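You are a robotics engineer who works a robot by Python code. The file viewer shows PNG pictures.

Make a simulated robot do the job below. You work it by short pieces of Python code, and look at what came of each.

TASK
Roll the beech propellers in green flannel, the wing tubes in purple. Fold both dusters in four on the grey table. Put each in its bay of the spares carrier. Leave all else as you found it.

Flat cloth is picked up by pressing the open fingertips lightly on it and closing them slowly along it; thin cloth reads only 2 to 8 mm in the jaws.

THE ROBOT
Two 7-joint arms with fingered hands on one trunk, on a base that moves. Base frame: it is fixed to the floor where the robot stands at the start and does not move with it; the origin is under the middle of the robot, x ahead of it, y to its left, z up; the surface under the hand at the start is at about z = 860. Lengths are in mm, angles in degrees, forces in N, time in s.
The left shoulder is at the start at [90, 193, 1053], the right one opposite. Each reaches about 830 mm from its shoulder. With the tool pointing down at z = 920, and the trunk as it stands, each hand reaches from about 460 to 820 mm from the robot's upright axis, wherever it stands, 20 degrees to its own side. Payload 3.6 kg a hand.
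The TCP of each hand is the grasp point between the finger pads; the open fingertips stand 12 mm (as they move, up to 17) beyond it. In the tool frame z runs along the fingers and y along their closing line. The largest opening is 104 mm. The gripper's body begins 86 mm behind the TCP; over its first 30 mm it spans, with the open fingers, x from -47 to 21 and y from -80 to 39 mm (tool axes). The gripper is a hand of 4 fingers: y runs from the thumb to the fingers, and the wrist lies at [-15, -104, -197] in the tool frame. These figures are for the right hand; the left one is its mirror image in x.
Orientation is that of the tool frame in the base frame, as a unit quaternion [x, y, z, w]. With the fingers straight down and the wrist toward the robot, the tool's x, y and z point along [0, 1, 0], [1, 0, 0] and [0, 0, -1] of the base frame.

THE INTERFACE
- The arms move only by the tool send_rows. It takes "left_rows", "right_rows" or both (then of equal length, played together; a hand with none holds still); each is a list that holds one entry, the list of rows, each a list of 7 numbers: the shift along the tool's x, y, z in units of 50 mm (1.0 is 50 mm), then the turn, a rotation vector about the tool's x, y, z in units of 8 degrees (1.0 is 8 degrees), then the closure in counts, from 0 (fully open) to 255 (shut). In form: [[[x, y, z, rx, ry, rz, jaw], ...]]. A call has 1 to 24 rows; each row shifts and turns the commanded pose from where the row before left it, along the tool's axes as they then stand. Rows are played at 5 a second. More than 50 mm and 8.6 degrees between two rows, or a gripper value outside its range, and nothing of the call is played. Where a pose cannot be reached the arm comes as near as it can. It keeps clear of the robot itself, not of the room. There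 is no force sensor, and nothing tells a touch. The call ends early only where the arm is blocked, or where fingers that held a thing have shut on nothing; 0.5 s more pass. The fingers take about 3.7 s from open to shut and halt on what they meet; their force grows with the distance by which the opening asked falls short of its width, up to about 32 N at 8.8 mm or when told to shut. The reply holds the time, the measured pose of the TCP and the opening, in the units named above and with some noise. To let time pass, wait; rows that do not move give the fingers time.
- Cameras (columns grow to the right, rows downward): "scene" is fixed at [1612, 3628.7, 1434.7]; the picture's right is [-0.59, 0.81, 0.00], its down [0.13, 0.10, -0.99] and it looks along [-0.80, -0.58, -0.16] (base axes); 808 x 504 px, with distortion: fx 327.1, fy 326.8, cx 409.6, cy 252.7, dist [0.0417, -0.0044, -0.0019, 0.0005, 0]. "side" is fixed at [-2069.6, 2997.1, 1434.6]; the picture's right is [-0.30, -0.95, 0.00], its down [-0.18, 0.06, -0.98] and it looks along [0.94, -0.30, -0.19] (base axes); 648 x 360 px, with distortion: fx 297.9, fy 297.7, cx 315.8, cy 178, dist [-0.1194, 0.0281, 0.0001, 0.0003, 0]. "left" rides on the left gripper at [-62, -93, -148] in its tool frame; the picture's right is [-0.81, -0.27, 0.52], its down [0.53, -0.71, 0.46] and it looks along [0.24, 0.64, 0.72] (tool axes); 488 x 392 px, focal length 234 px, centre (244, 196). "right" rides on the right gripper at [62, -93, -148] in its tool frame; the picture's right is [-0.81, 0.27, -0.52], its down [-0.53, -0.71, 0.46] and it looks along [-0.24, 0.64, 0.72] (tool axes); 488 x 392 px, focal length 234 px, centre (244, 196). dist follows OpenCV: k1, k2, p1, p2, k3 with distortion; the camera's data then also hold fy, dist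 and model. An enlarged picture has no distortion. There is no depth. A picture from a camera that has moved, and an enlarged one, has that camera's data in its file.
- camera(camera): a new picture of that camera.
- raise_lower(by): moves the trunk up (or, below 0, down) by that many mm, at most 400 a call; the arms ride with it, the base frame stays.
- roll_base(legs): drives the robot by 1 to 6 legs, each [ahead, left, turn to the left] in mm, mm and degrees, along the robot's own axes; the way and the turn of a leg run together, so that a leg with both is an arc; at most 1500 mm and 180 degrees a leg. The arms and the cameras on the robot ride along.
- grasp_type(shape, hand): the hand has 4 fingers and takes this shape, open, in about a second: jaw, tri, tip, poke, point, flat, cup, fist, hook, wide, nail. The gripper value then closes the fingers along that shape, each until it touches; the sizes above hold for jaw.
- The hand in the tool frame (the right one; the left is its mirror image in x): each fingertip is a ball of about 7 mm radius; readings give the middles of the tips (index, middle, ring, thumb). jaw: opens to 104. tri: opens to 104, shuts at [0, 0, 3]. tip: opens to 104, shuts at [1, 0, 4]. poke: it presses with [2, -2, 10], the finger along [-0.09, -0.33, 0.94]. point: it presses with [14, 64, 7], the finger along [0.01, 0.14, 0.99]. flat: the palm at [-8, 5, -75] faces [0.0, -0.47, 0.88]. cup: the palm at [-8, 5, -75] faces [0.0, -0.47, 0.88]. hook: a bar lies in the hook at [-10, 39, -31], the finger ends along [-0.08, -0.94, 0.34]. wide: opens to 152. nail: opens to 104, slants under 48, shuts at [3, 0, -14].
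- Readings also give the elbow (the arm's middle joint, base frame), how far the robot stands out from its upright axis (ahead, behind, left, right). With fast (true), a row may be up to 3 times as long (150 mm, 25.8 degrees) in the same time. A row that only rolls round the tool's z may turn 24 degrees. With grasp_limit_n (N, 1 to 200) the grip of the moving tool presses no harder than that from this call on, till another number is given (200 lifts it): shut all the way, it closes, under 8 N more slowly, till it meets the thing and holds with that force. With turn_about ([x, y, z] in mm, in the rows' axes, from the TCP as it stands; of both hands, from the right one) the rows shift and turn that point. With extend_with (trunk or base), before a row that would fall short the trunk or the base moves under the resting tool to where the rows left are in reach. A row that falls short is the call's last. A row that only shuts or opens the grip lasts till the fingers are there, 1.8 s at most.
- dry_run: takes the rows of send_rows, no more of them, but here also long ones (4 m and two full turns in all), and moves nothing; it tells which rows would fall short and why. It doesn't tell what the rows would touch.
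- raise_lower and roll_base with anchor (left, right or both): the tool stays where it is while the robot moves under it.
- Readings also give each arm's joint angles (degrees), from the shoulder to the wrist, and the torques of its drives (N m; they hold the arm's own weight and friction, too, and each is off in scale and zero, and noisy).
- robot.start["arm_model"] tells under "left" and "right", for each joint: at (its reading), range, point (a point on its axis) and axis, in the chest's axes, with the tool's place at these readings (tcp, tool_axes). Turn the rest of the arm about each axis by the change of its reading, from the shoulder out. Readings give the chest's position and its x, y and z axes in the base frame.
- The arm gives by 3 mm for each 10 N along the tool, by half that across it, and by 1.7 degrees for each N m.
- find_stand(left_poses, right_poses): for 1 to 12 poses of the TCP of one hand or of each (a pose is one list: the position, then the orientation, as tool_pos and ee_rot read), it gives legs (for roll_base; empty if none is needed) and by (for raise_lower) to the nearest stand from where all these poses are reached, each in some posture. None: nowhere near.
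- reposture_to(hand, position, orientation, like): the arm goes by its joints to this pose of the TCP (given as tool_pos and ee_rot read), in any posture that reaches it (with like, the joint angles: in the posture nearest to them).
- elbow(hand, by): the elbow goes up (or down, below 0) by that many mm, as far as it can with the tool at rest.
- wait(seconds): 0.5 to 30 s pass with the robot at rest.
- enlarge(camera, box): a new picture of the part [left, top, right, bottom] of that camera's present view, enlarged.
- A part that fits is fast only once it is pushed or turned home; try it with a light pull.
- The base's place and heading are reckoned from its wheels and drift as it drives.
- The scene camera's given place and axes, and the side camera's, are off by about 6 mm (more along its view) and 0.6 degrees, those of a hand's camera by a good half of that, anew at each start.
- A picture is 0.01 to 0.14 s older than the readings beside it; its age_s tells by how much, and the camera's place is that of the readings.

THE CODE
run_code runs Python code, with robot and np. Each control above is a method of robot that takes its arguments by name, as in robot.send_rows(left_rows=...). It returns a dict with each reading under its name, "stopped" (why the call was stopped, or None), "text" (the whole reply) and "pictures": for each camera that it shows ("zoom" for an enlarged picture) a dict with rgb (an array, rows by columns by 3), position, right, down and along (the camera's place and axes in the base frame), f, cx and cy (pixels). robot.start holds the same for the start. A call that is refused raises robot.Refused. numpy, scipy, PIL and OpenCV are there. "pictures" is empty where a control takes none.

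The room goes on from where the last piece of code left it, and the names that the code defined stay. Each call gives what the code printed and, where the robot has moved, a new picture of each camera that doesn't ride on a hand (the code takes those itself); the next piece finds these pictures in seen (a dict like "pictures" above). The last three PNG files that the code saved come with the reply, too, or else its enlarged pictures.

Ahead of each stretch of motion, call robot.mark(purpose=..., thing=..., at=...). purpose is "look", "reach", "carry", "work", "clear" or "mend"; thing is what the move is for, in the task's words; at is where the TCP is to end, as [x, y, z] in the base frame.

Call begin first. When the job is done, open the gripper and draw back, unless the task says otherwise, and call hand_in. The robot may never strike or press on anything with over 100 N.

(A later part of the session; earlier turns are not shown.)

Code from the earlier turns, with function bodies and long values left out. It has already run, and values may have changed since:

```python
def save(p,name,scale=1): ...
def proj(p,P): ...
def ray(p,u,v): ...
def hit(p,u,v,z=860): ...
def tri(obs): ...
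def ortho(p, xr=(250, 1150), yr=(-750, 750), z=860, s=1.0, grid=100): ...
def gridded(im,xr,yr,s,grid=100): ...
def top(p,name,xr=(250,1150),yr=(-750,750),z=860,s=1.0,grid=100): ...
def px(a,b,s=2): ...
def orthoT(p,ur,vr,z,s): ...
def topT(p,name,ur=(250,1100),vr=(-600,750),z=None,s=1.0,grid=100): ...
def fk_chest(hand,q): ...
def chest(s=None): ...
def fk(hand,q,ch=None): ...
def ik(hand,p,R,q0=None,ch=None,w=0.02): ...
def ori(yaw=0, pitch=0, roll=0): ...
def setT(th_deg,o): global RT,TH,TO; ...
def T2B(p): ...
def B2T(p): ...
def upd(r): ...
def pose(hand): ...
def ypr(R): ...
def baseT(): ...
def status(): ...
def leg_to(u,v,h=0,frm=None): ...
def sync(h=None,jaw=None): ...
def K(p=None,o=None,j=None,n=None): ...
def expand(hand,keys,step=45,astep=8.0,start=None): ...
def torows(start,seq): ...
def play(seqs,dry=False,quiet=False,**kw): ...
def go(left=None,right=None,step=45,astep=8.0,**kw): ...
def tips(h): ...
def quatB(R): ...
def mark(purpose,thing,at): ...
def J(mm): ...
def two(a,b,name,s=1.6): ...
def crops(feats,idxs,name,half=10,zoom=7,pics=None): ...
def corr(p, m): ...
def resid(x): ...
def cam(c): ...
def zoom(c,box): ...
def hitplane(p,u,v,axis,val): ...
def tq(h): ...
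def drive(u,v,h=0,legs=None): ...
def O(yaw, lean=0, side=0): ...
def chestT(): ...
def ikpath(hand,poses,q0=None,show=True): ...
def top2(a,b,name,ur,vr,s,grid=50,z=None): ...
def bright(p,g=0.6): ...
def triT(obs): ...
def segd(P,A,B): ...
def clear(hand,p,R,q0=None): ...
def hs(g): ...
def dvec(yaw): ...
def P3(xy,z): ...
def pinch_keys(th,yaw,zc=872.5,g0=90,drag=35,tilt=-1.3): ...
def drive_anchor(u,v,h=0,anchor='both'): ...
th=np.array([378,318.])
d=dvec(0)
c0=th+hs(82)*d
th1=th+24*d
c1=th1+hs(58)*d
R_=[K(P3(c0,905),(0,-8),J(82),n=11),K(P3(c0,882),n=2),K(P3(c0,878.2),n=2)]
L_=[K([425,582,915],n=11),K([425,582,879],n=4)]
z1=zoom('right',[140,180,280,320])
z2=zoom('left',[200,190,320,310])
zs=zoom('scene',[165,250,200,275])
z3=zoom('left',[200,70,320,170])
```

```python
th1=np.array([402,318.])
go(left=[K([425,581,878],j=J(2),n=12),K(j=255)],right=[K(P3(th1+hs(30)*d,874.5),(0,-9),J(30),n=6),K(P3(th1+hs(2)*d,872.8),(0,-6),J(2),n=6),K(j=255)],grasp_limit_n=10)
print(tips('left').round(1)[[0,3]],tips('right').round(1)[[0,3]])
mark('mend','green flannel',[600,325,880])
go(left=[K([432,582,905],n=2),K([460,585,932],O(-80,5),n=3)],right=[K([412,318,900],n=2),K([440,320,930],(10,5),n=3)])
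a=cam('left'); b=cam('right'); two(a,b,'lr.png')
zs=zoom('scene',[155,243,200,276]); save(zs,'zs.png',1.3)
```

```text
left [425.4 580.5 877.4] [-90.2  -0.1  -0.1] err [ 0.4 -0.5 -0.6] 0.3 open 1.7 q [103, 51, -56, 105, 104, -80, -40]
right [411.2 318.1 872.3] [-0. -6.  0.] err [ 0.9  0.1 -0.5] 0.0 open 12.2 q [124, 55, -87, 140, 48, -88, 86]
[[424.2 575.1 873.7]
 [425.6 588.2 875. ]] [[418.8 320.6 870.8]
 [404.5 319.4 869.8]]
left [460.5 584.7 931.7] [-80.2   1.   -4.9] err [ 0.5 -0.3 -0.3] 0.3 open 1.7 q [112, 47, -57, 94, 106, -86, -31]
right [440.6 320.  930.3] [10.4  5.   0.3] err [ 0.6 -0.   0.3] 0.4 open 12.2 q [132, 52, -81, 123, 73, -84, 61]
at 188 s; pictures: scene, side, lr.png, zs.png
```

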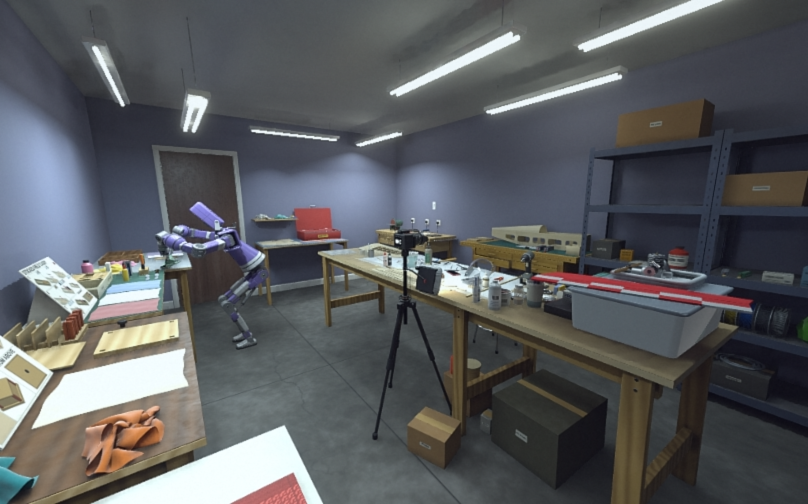

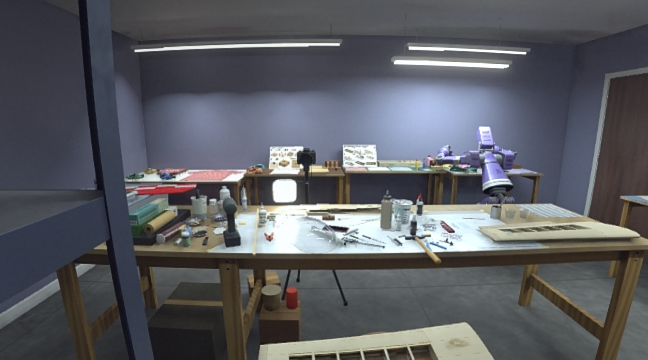

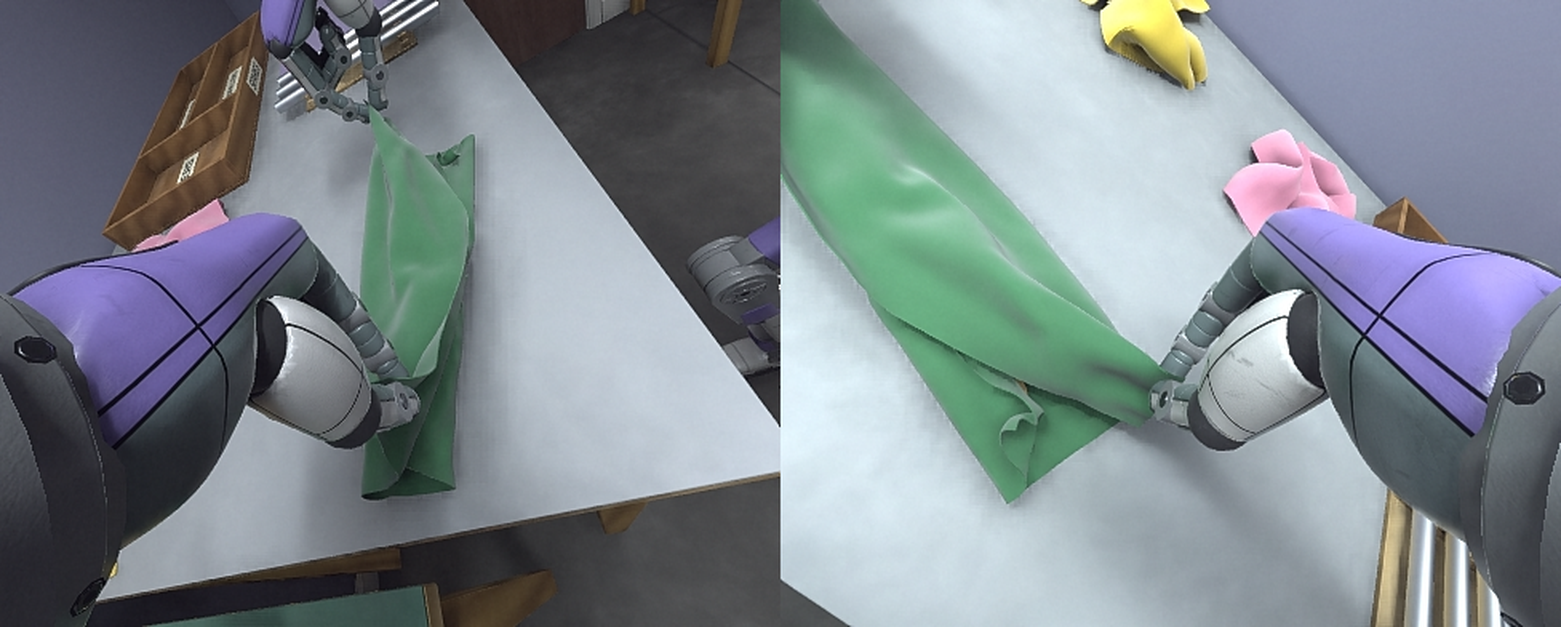

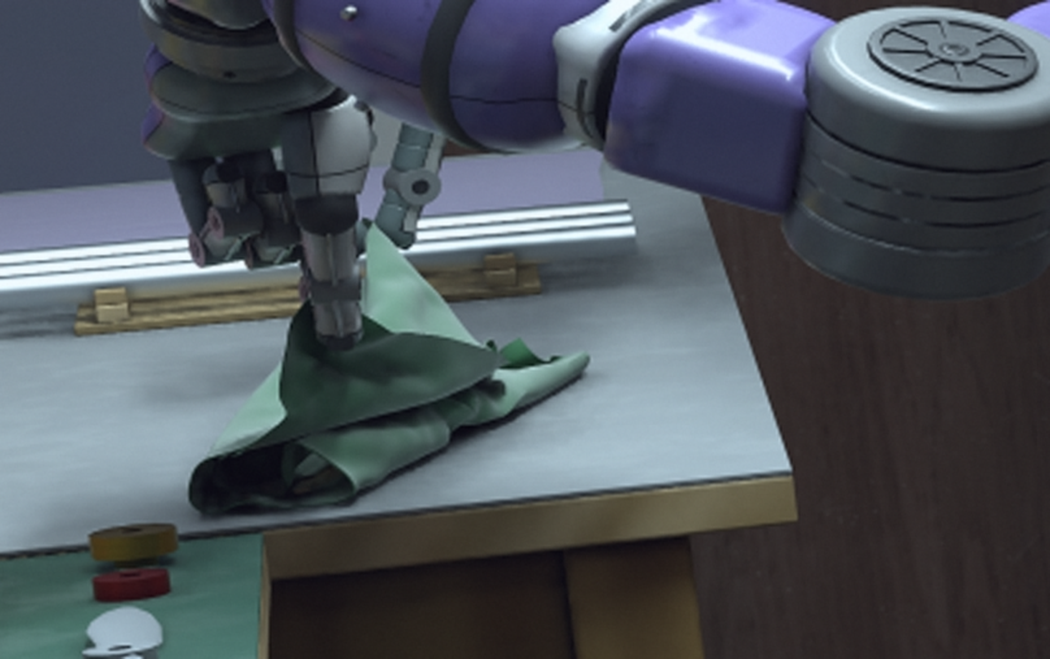

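```python
clear('left',[600,590,882],O(-55,0,-8)); clear('left',[540,590,935],O(-65,5,-5))
go(left=[K([500,592,945],O(-70,5,-3),n=3),K([550,592,930],O(-62,5,-6),n=3),K([592,590,890],O(-55,3,-8),n=4)],right=[K([478,302,945],(20,12),n=3),K([525,298,930],(25,18),n=3),K([565,298,890],(25,22),n=4)])
a=cam('left'); b=cam('right'); two(a,b,'lr.png')
zs=zoom('scene',[145,243,200,278]); save(zs,'zs.png',1.3)
top2(a,b,'t.png',(340,640),((380,660),(260,540)),2.7,20,z=863)
```

```text
[600 590 882] [116.  34. -66.  71.  83. -75. -22.] 0.0 q6pt [ 552.  656. 1090.] q7pt [ 571.  635. 1043.] {'green': (115, 83, 86), 'orange': (182, 183, 185)}
[540 590 935] [119.  38. -62.  78.  95. -86. -25.] 0.0 q6pt [ 527.  673. 1142.] q7pt [ 537.  647. 1095.] {'green': (168, 130, 118), 'orange': (206, 200, 206)}
left [592.5 589.9 889.6] [-55.2   8.4   2.2] err [ 0.5 -0.1 -0.4] 0.2 open 1.7 q [117, 33, -66, 70, 85, -78, -22]
right [564.9 298.2 889.6] [25.1 21.8 -0.1] err [-0.1  0.2 -0.4] 0.2 open 12.2 q [128, 32, -84, 71, 86, -83, 14]
at 192 s; pictures: scene, side, lr.png, zs.png, t.png
```

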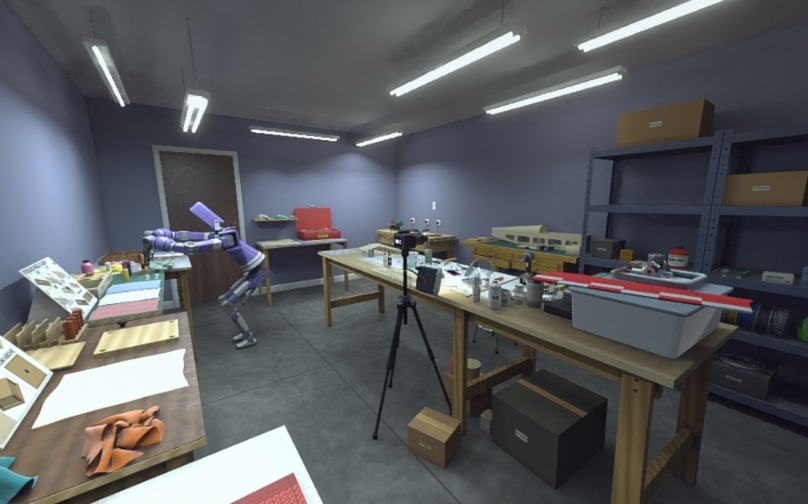

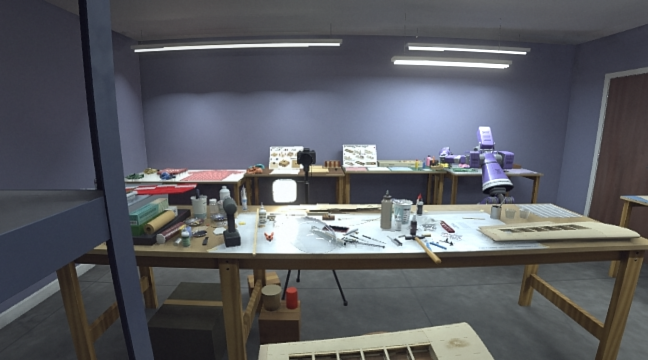

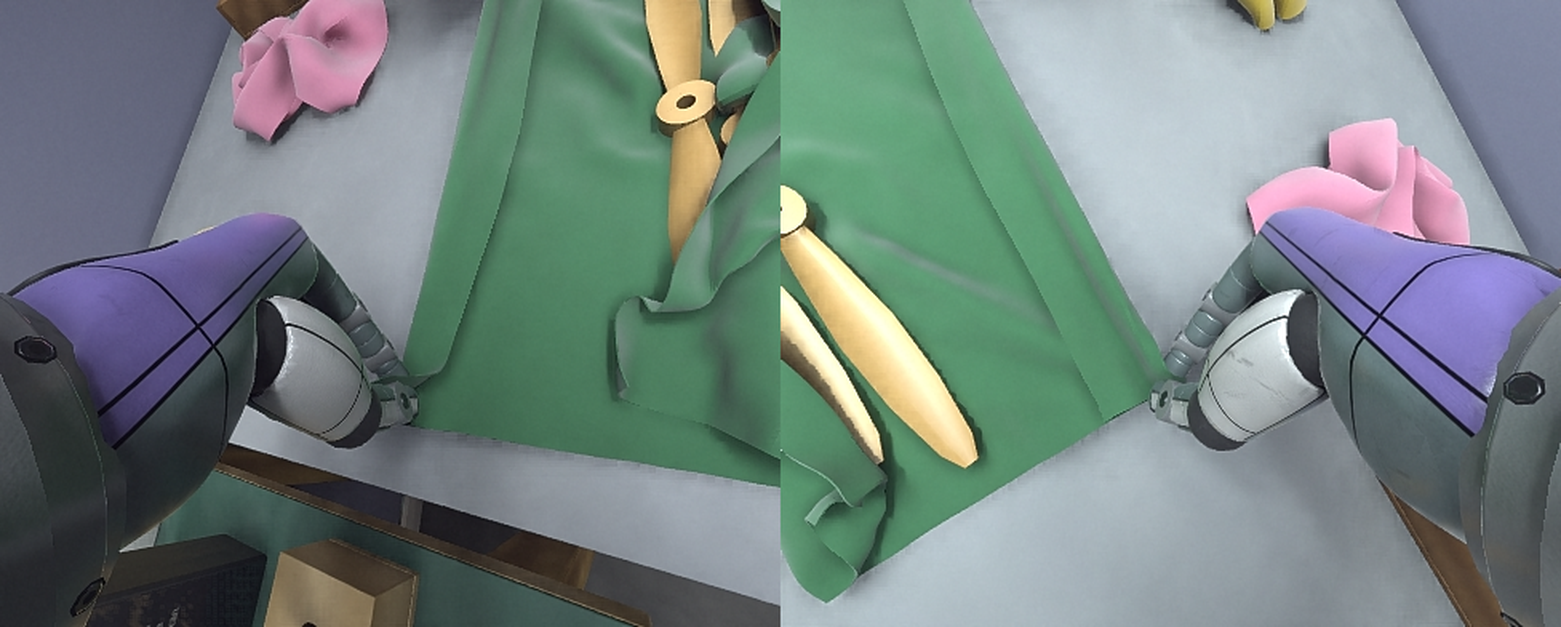

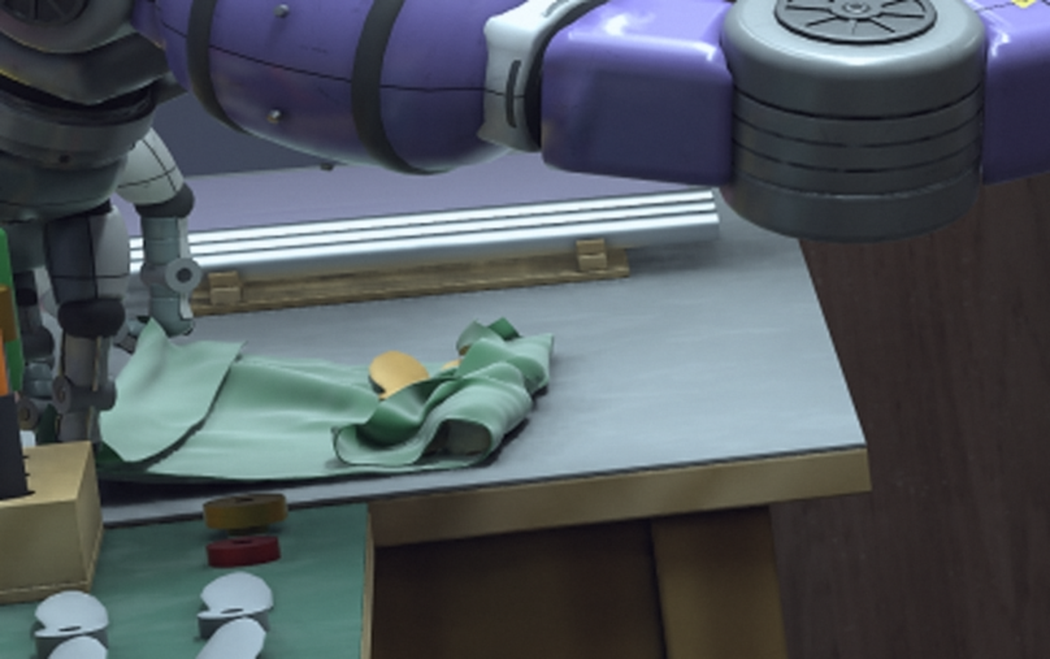

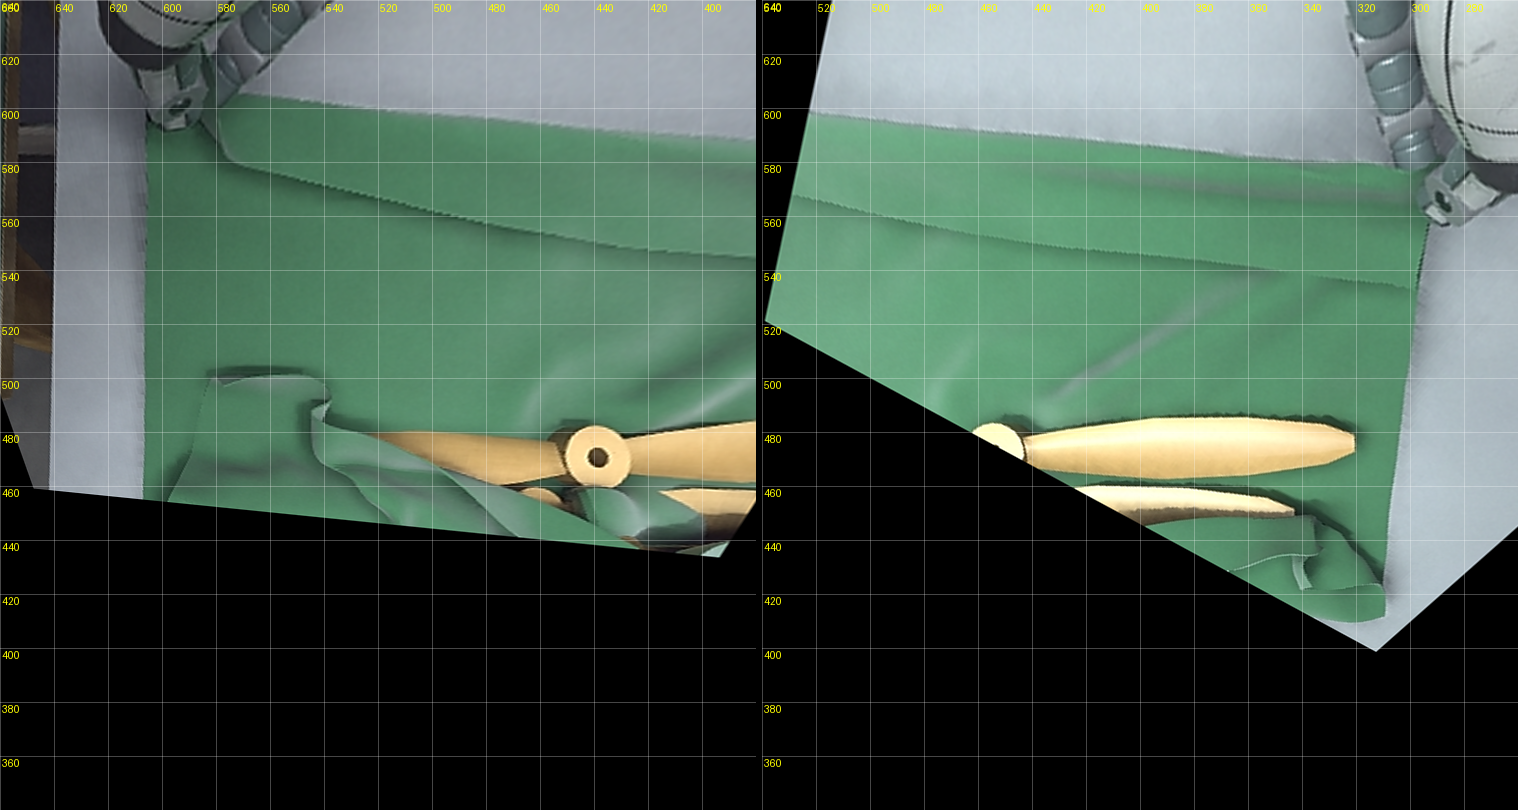

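```python
mark('mend','green flannel',[440,330,940])
go(right=[K([567,298,876],(25,10),n=3),K(j=J(26),n=4),K([565,298,915],j=J(40),n=2),K([470,320,955],(50,0),J(70),n=5)],left=[K([594,590,880],n=3)])
a=cam('left'); b=cam('right'); two(a,b,'lr.png')
zs=zoom('scene',[145,243,200,278]); save(zs,'zs.png',1.3)
topT(b,'t.png',ur=(360,620),vr=(260,640),s=3.4,grid=20,z=868)
```

```text
left [593.7 589.6 879.4] [-55.2   8.4   2.2] err [-0.3 -0.4 -0.6] 0.2 open 1.7 q [116, 33, -66, 70, 85, -78, -22]
right [469.2 319.9 954.3] [50.3 -0.2 -0.1] err [-0.8 -0.1 -0.7] 0.4 open 69.6 q [127, 55, -74, 109, 94, -69, 6]
at 196 s; pictures: scene, side, lr.png, zs.png, t.png
```

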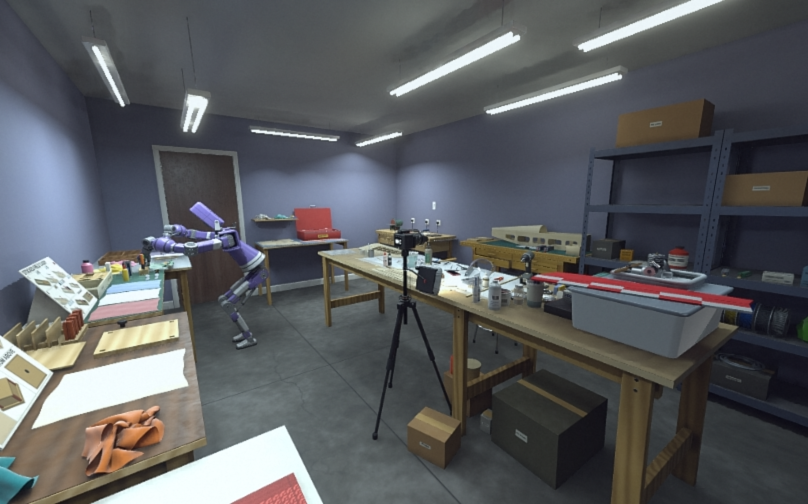

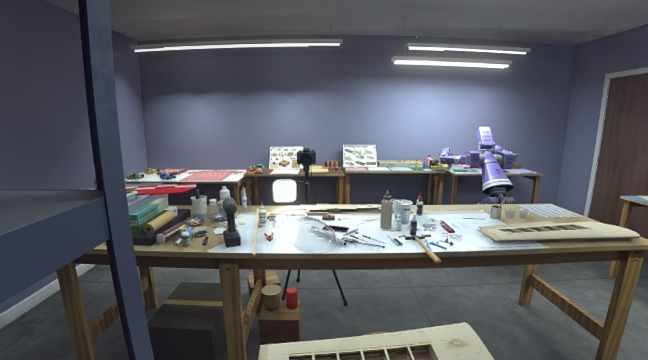

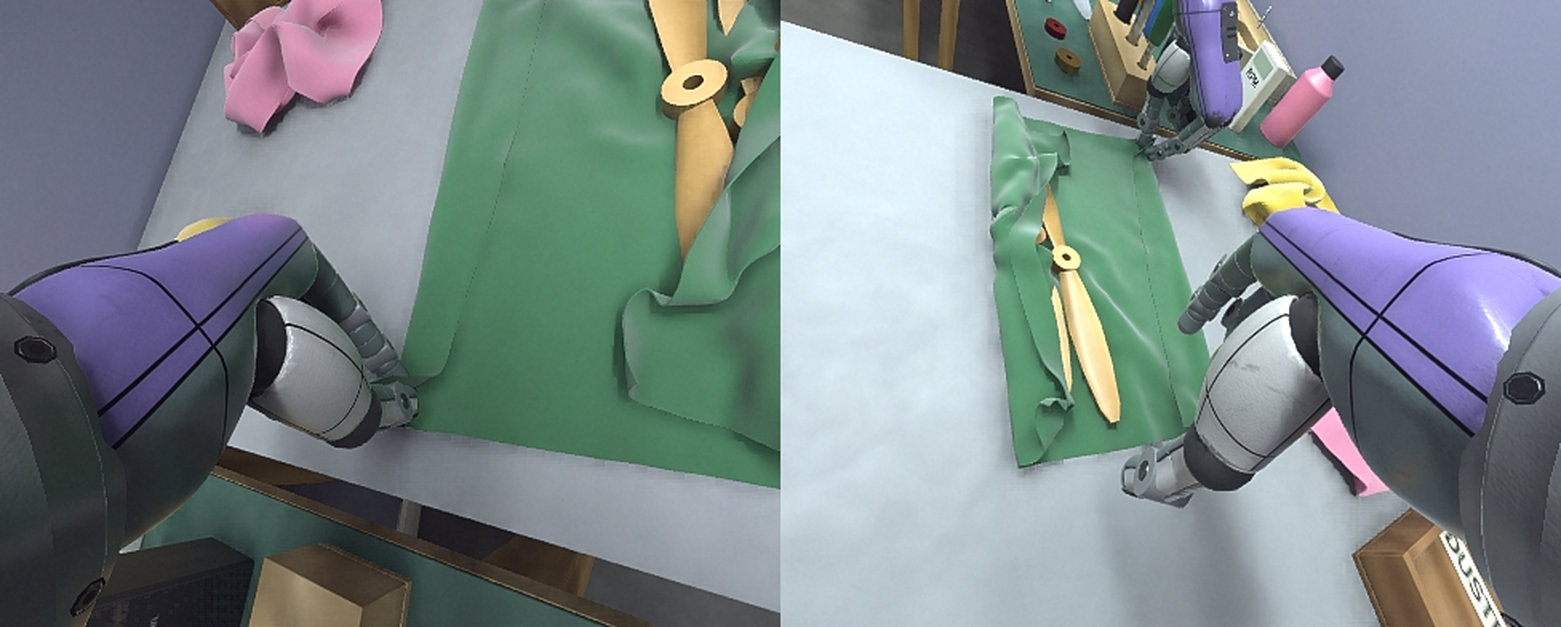

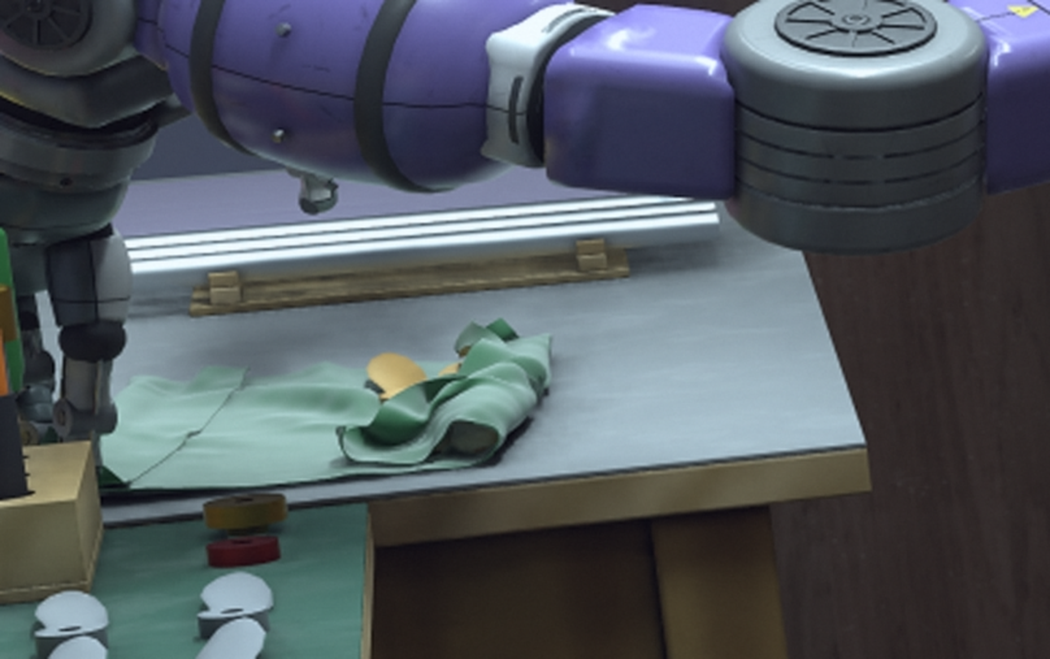

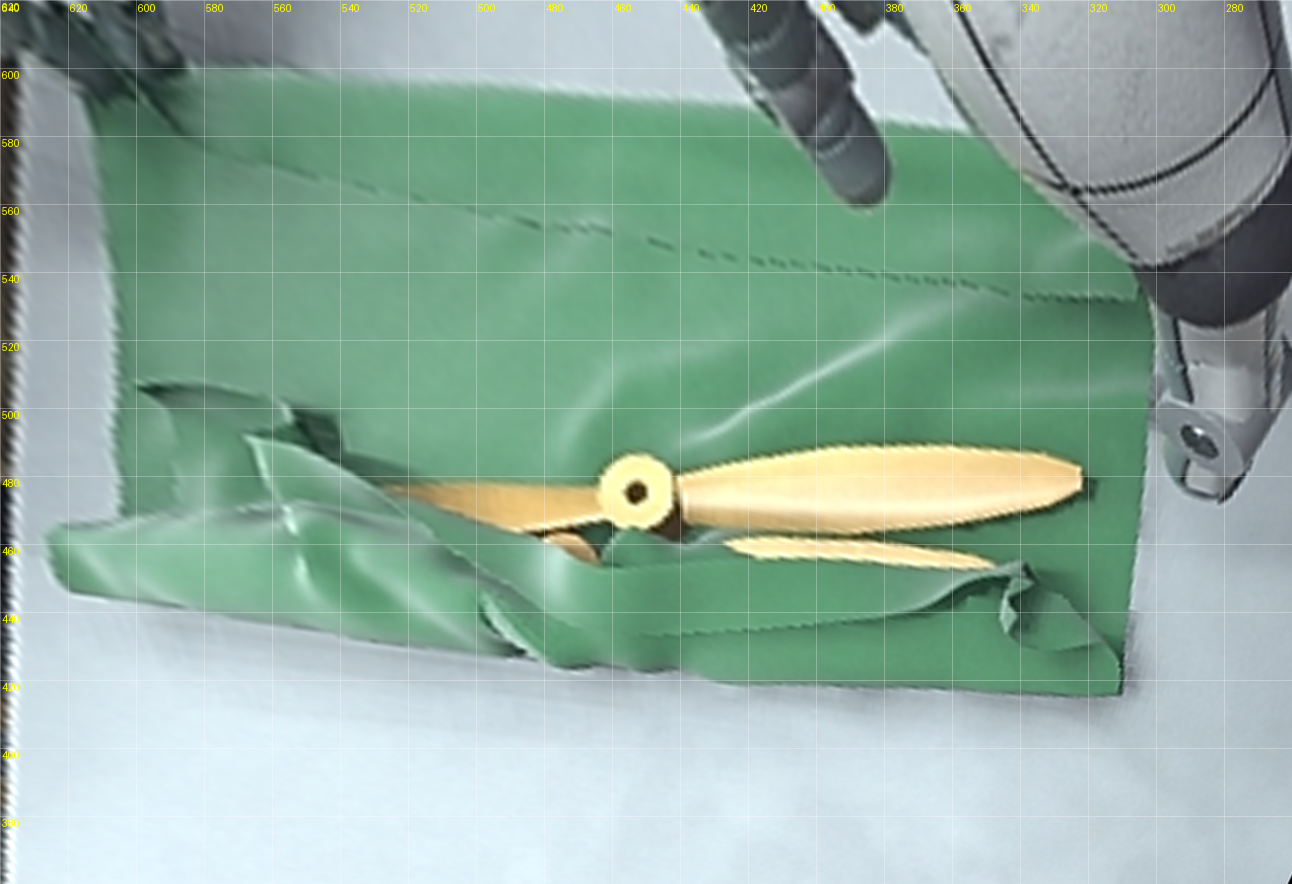

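```python
status()
pl=cam('left'); pr=cam('right')
two(pl,pr,'a.png')
top2(pl,pr,'b.png',(380,660),((440,660),(260,480)),3,20,864)
import inspect
```

```text
t 195.9 stopped None base [-5.81e+01  4.53e+02 -2.00e-01] chest [  16.  450. 1064.]
left [593.7 589.6 879.4] [-55.2   8.4   2.2] open 1.7 tip q [116, 33, -66, 70, 85, -78, -22] elb [ 309.  787. 1023.]
right [469.2 319.9 954.3] [50.3 -0.2 -0.1] open 69.6 tip q [127, 55, -74, 109, 94, -69, 6] elb [ 233.   18. 1068.]
at 196 s; pictures: a.png, b.png
```

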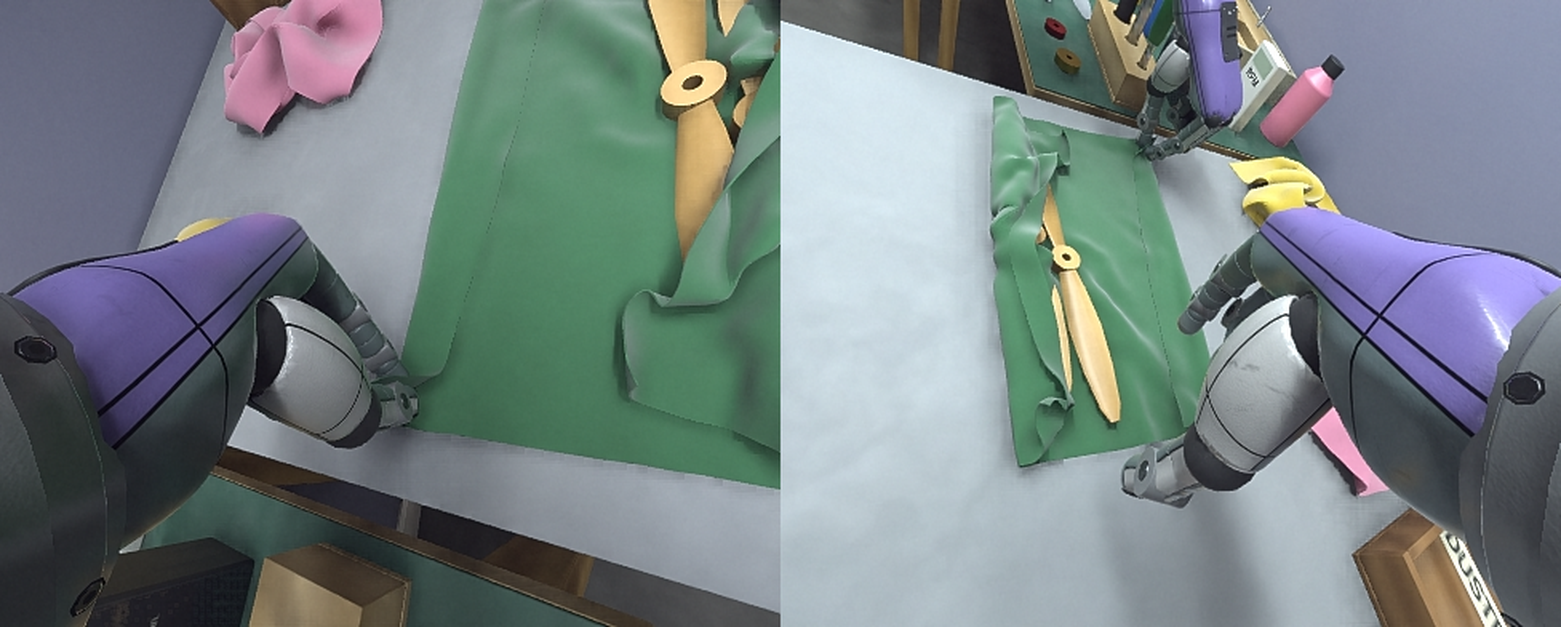

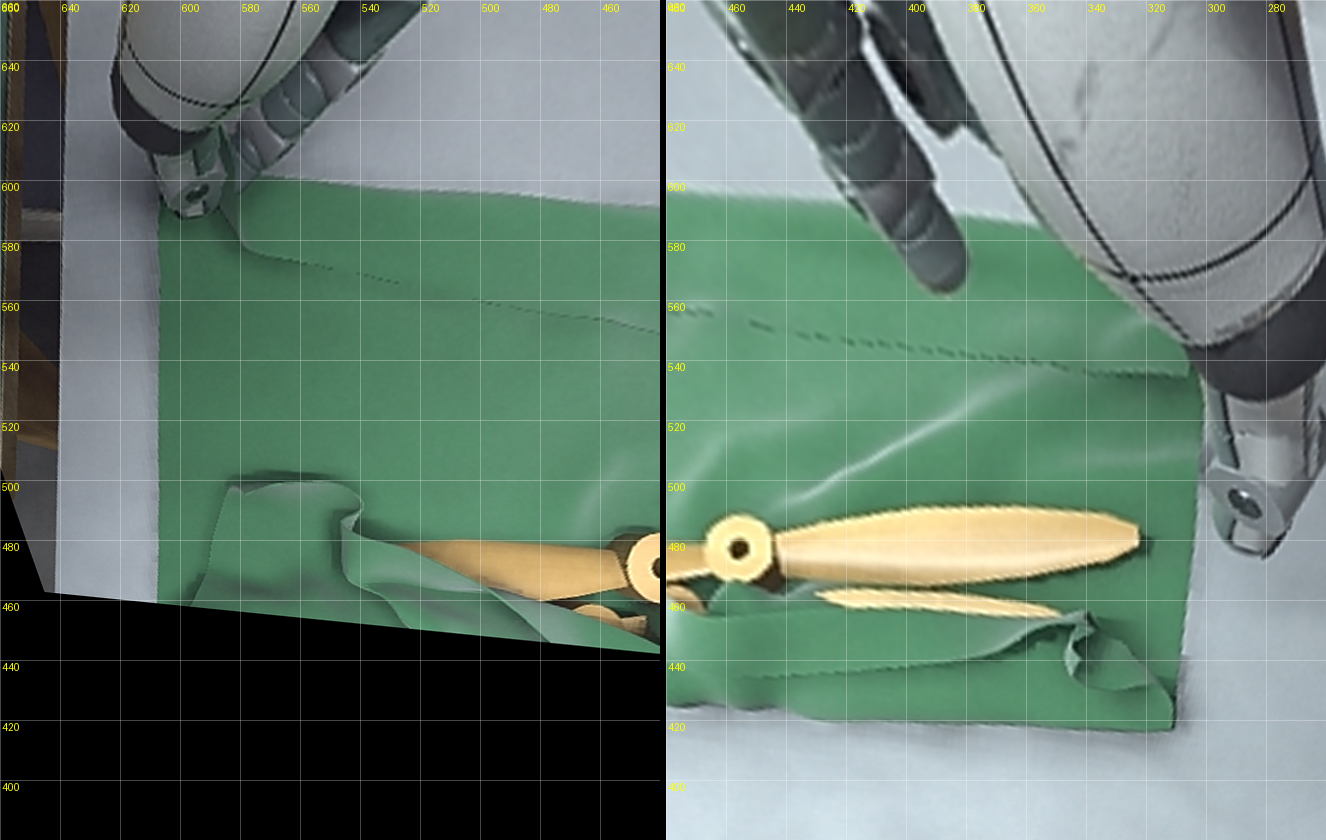

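```python
z1=zoom('right',[120,200,240,310]); save(z1,'a.png',1.6)
z2=zoom('scene',[150,235,215,280]); save(bright(z2,1.4) if False else z2,'b.png',1.2)
z3=zoom('right',[110,40,240,200]); save(z3,'c.png',1.6)
print(z1['rgb'].shape,z2['rgb'].shape)
```

```text
(392, 488, 3) (507, 808, 3)
at 196 s; pictures: a.png, b.png, c.png
```

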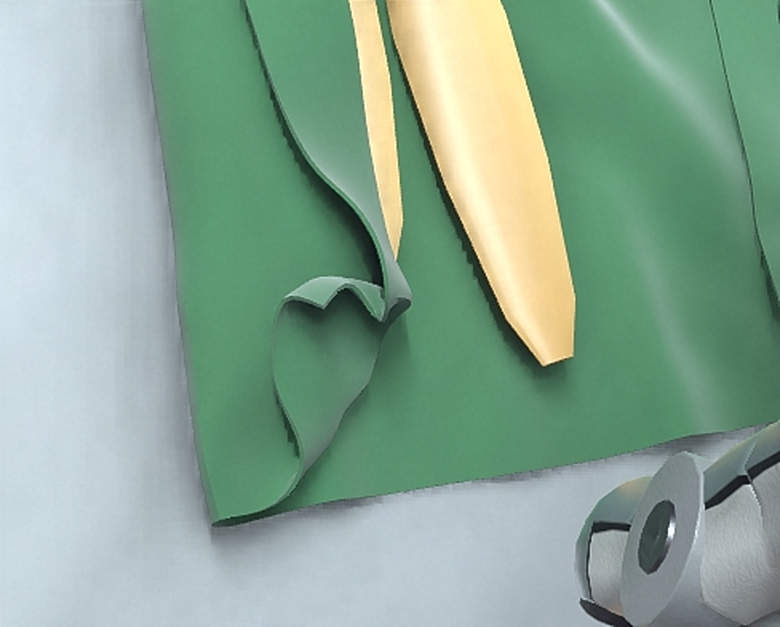

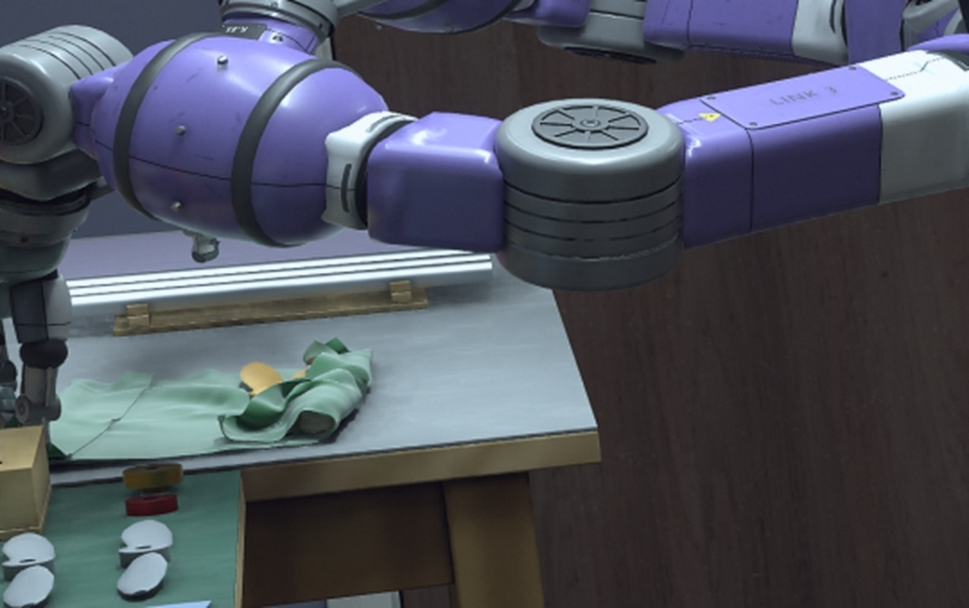

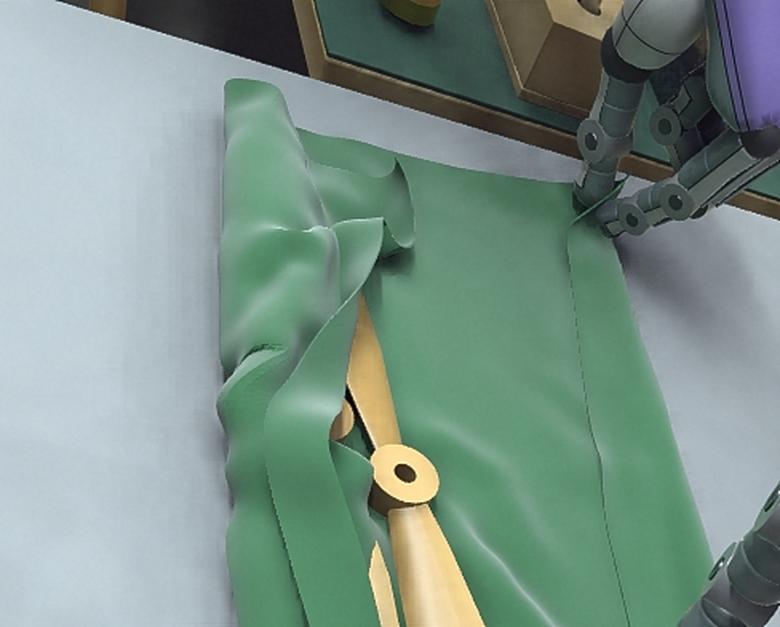

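```python
for a in [(285,300),(325,308),(345,283),(385,318),(410,303),(300,465),(272,370)]:
    o,d=ray(z1,a[0]/1.6,a[1]/1.6)
    print(a,[B2T(hit(z1,a[0]/1.6,a[1]/1.6,z)).round(0) for z in (866,875,885)])
for b in [(335,340),(308,352),(347,348),(372,352)]:
    print(b,[triT([(z1,a[0]/1.6,a[1]/1.6),(z2,b[0]/1.2,b[1]/1.2)]) for a in [(285,300),(345,283),(410,303)]])
print(tips('right'))
```

```text
(285, 300) [array([434., 343., 866.]), array([431., 341., 875.]), array([428., 339., 885.])]
(325, 308) [array([440., 340., 866.]), array([437., 339., 875.]), array([434., 336., 885.])]
(345, 283) [array([445., 344., 866.]), array([442., 342., 875.]), array([438., 340., 885.])]
(385, 318) [array([450., 337., 866.]), array([447., 335., 875.]), array([443., 333., 885.])]
(410, 303) [array([455., 338., 866.]), array([452., 336., 875.]), array([448., 334., 885.])]
(300, 465) [array([431., 316., 866.]), array([428., 315., 875.]), array([426., 314., 885.])]
(272, 370) [array([430., 332., 866.]), array([427., 330., 875.]), array([424., 328., 885.])]
(335, 340) [(array([425. , 339.5, 881.8]), array([3.9, 3.9])), (array([429.4, 339.9, 883.5]), array([8.7, 8.7])), (array([433.6, 334.2, 884.8]), array([13.4, 13.4]))]
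(308, 352) [(array([434. , 341.4, 873.9]), array([2.4, 2.4])), (array([438.7, 341.9, 875.5]), array([2.5, 2.5])), (array([443.3, 336. , 876.5]), array([7.5, 7.5]))]
(347, 348) [(array([422.6, 340.6, 877. ]), array([7.6, 7.6])), (array([427. , 340.9, 878.9]), array([12.4, 12.4])), (array([431.3, 335.1, 880.2]), array([17.2, 17.2]))]
(372, 352) [(array([416. , 341. , 874.8]), array([14.6, 14.6])), (array([420.4, 341.3, 877. ]), array([19.3, 19.3])), (array([424.5, 335.5, 878.6]), array([24.2, 24.2]))]
[[ 495.9287122   353.11791165  950.15463137]
 [ 473.70952999  312.82333534 1002.11139284]
 [ 484.04435708  298.21973849 1009.03860786]
 [ 442.06604871  287.22104268  951.74401547]]
at 196 s; pictures: none, as the robot has not moved
```

```python
mark('mend','green flannel inner flap corner',(438,333,874.5))
r=go(right=[K((439,333,900),(10,-1),J(44)),K((439,333,880),n=2),K((439,333,874.6),n=2),K((439,333,874.6),j=J(22),n=4),K((439,333,874.3),j=J(2),n=4),K(j=255)],grasp_limit_n=10)
print(tips('right').round(1))
pr=cam('right'); z1=zoom('right',[170,200,330,340]); save(pr,'a.png',1.6); save(z1,'b.png',1.6)
```

```text
right [439.  333.2 874.3] [10.  -1.   0.2] err [0.  0.2 0. ] 0.2 open 12.2 q [123, 53, -84, 130, 56, -79, 70]
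[[445.2 336.5 872.9]
 [437.3 324.5 932.6]
 [437.4 307.2 940.4]
 [431.5 332.6 873.5]]
at 201 s; pictures: scene, side, a.png, b.png
```

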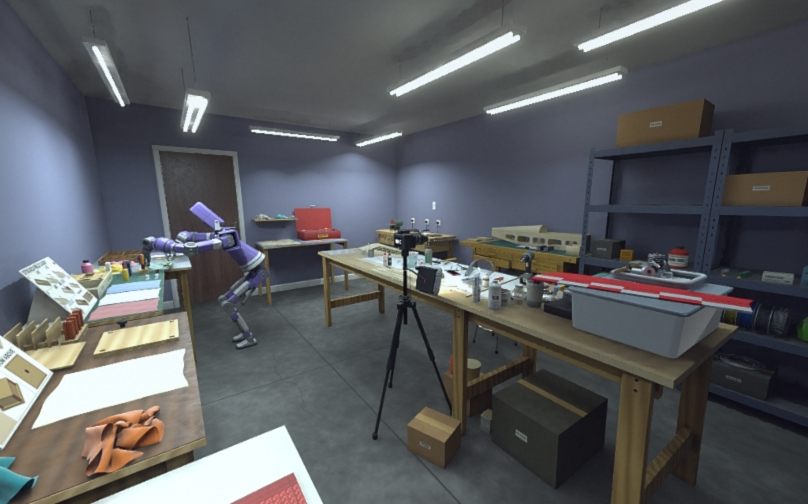

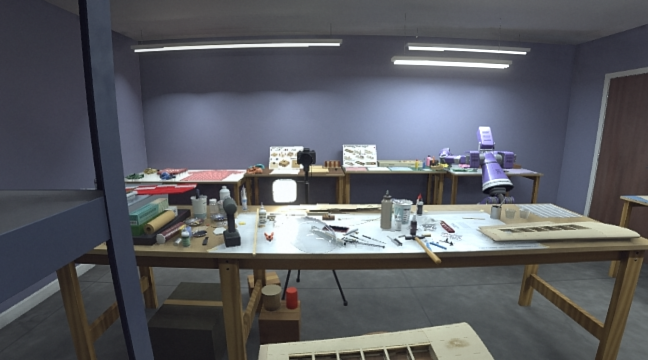

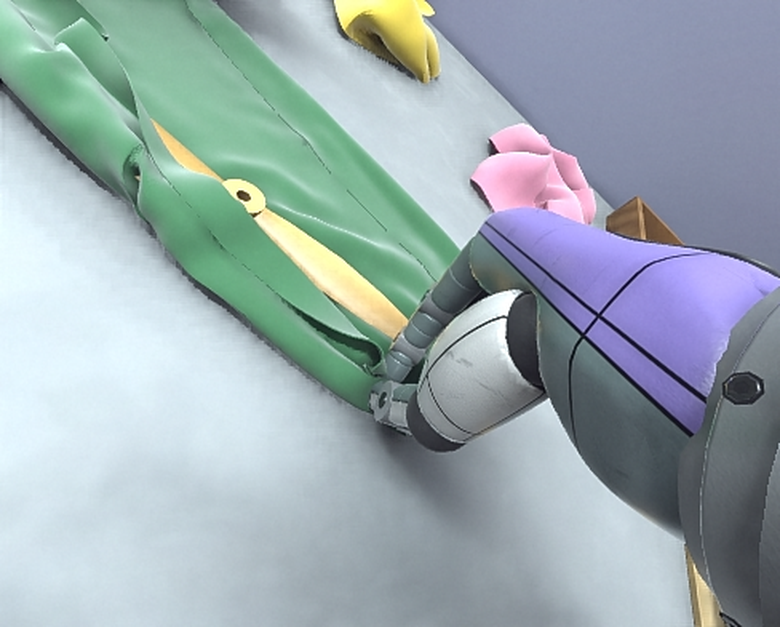

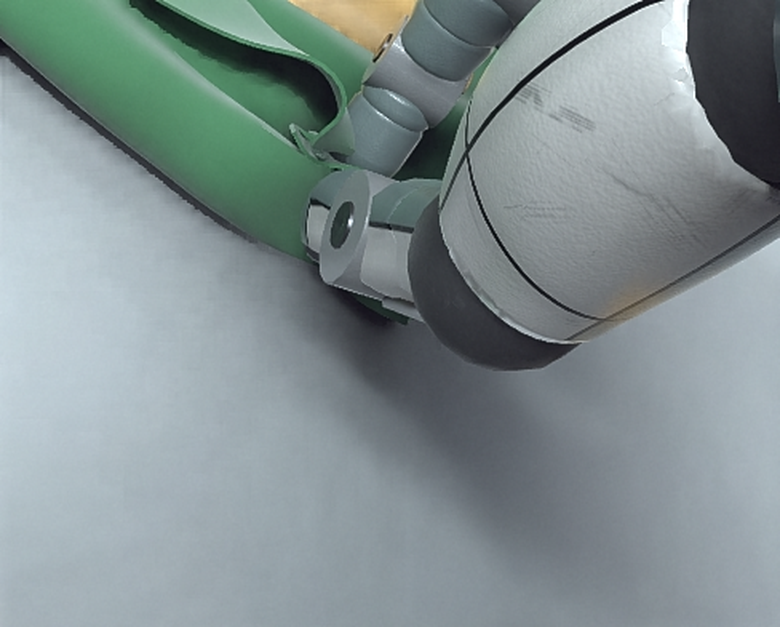

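```python
mark('work','green flannel inner flap over the propellers',(503,324,876))
r=go(right=[K((445,331,889),(12,-1),n=2),K((462,327,898),(18,-1),n=2),K((478,324,896),(24,-1),n=2)])
pr=cam('right'); pl=cam('left'); two(pl,pr,'a.png')
z1=zoom('right',[120,150,330,320]); save(z1,'b.png',1.8)
```

```text
right [478.4 324.5 895.7] [23.8 -1.1  0.2] err [ 0.4  0.5 -0.3] 0.3 open 12.2 q [124, 54, -81, 119, 68, -68, 44]
at 203 s; pictures: scene, side, a.png, b.png
```

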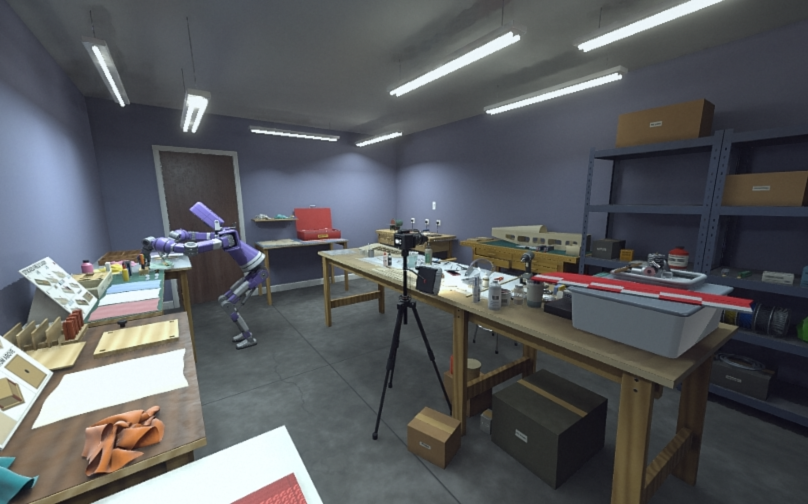

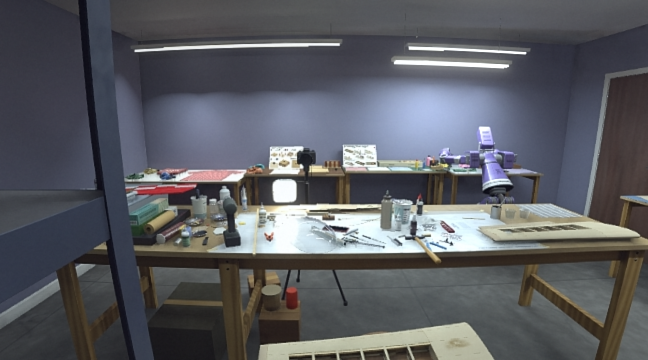

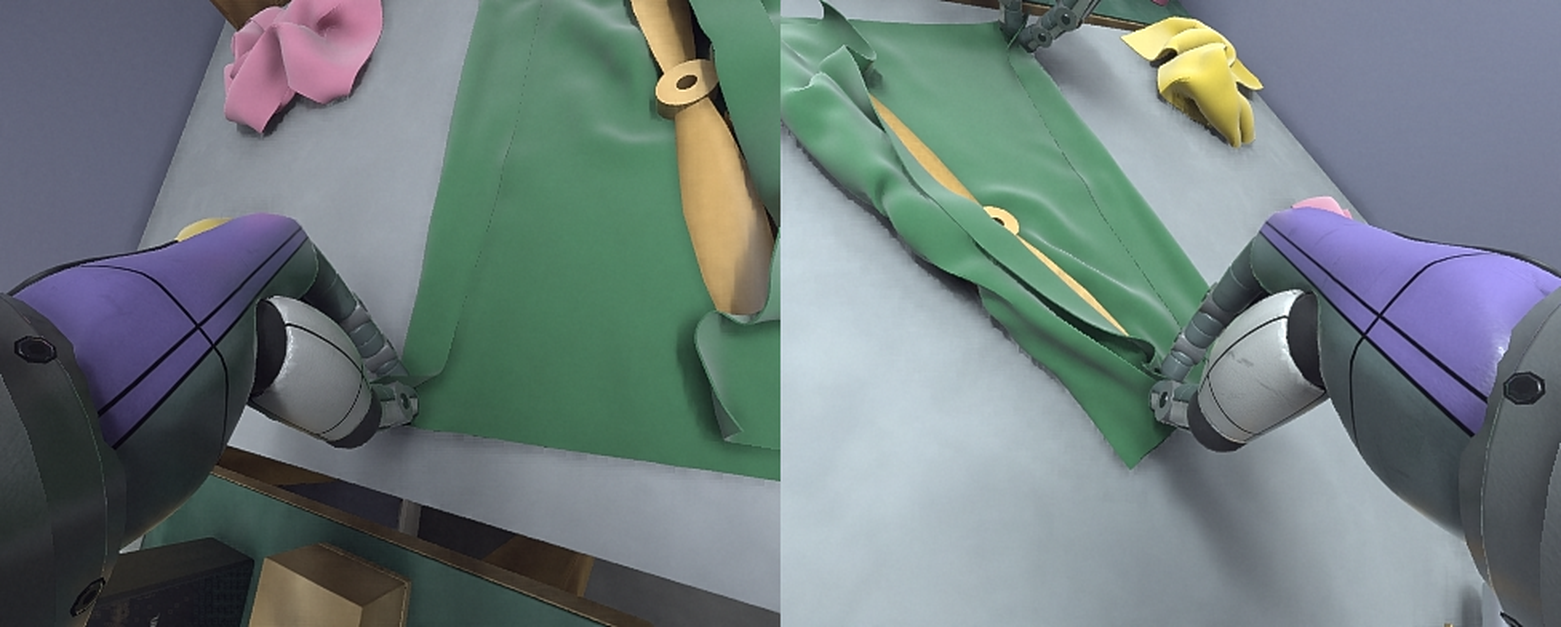

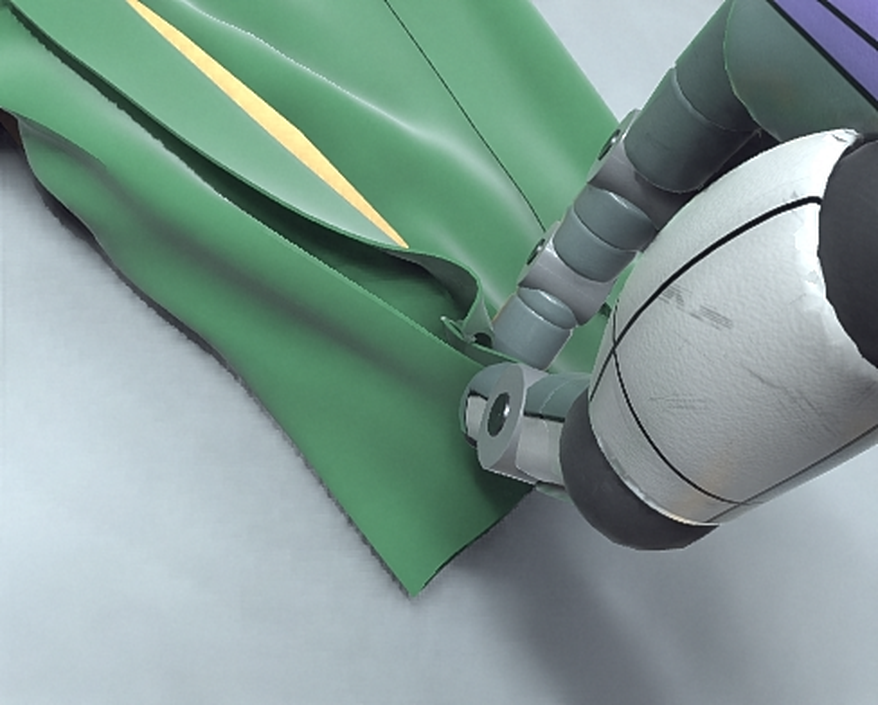

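```python
top2(pl,pr,'b.png',(380,660),((440,660),(260,560)),2.6,20,864)
print(triT([(pl,*px(685,80)),(pr,*px(1003-780.8,218))]) if True else '')
z2=zoom('scene',[150,240,200,275]); save(z2,'c.png',1.2)
```

```text
(array([494.7, 464.2, 900. ]), array([32.4, 32.4]))
at 203 s; pictures: b.png, c.png
```

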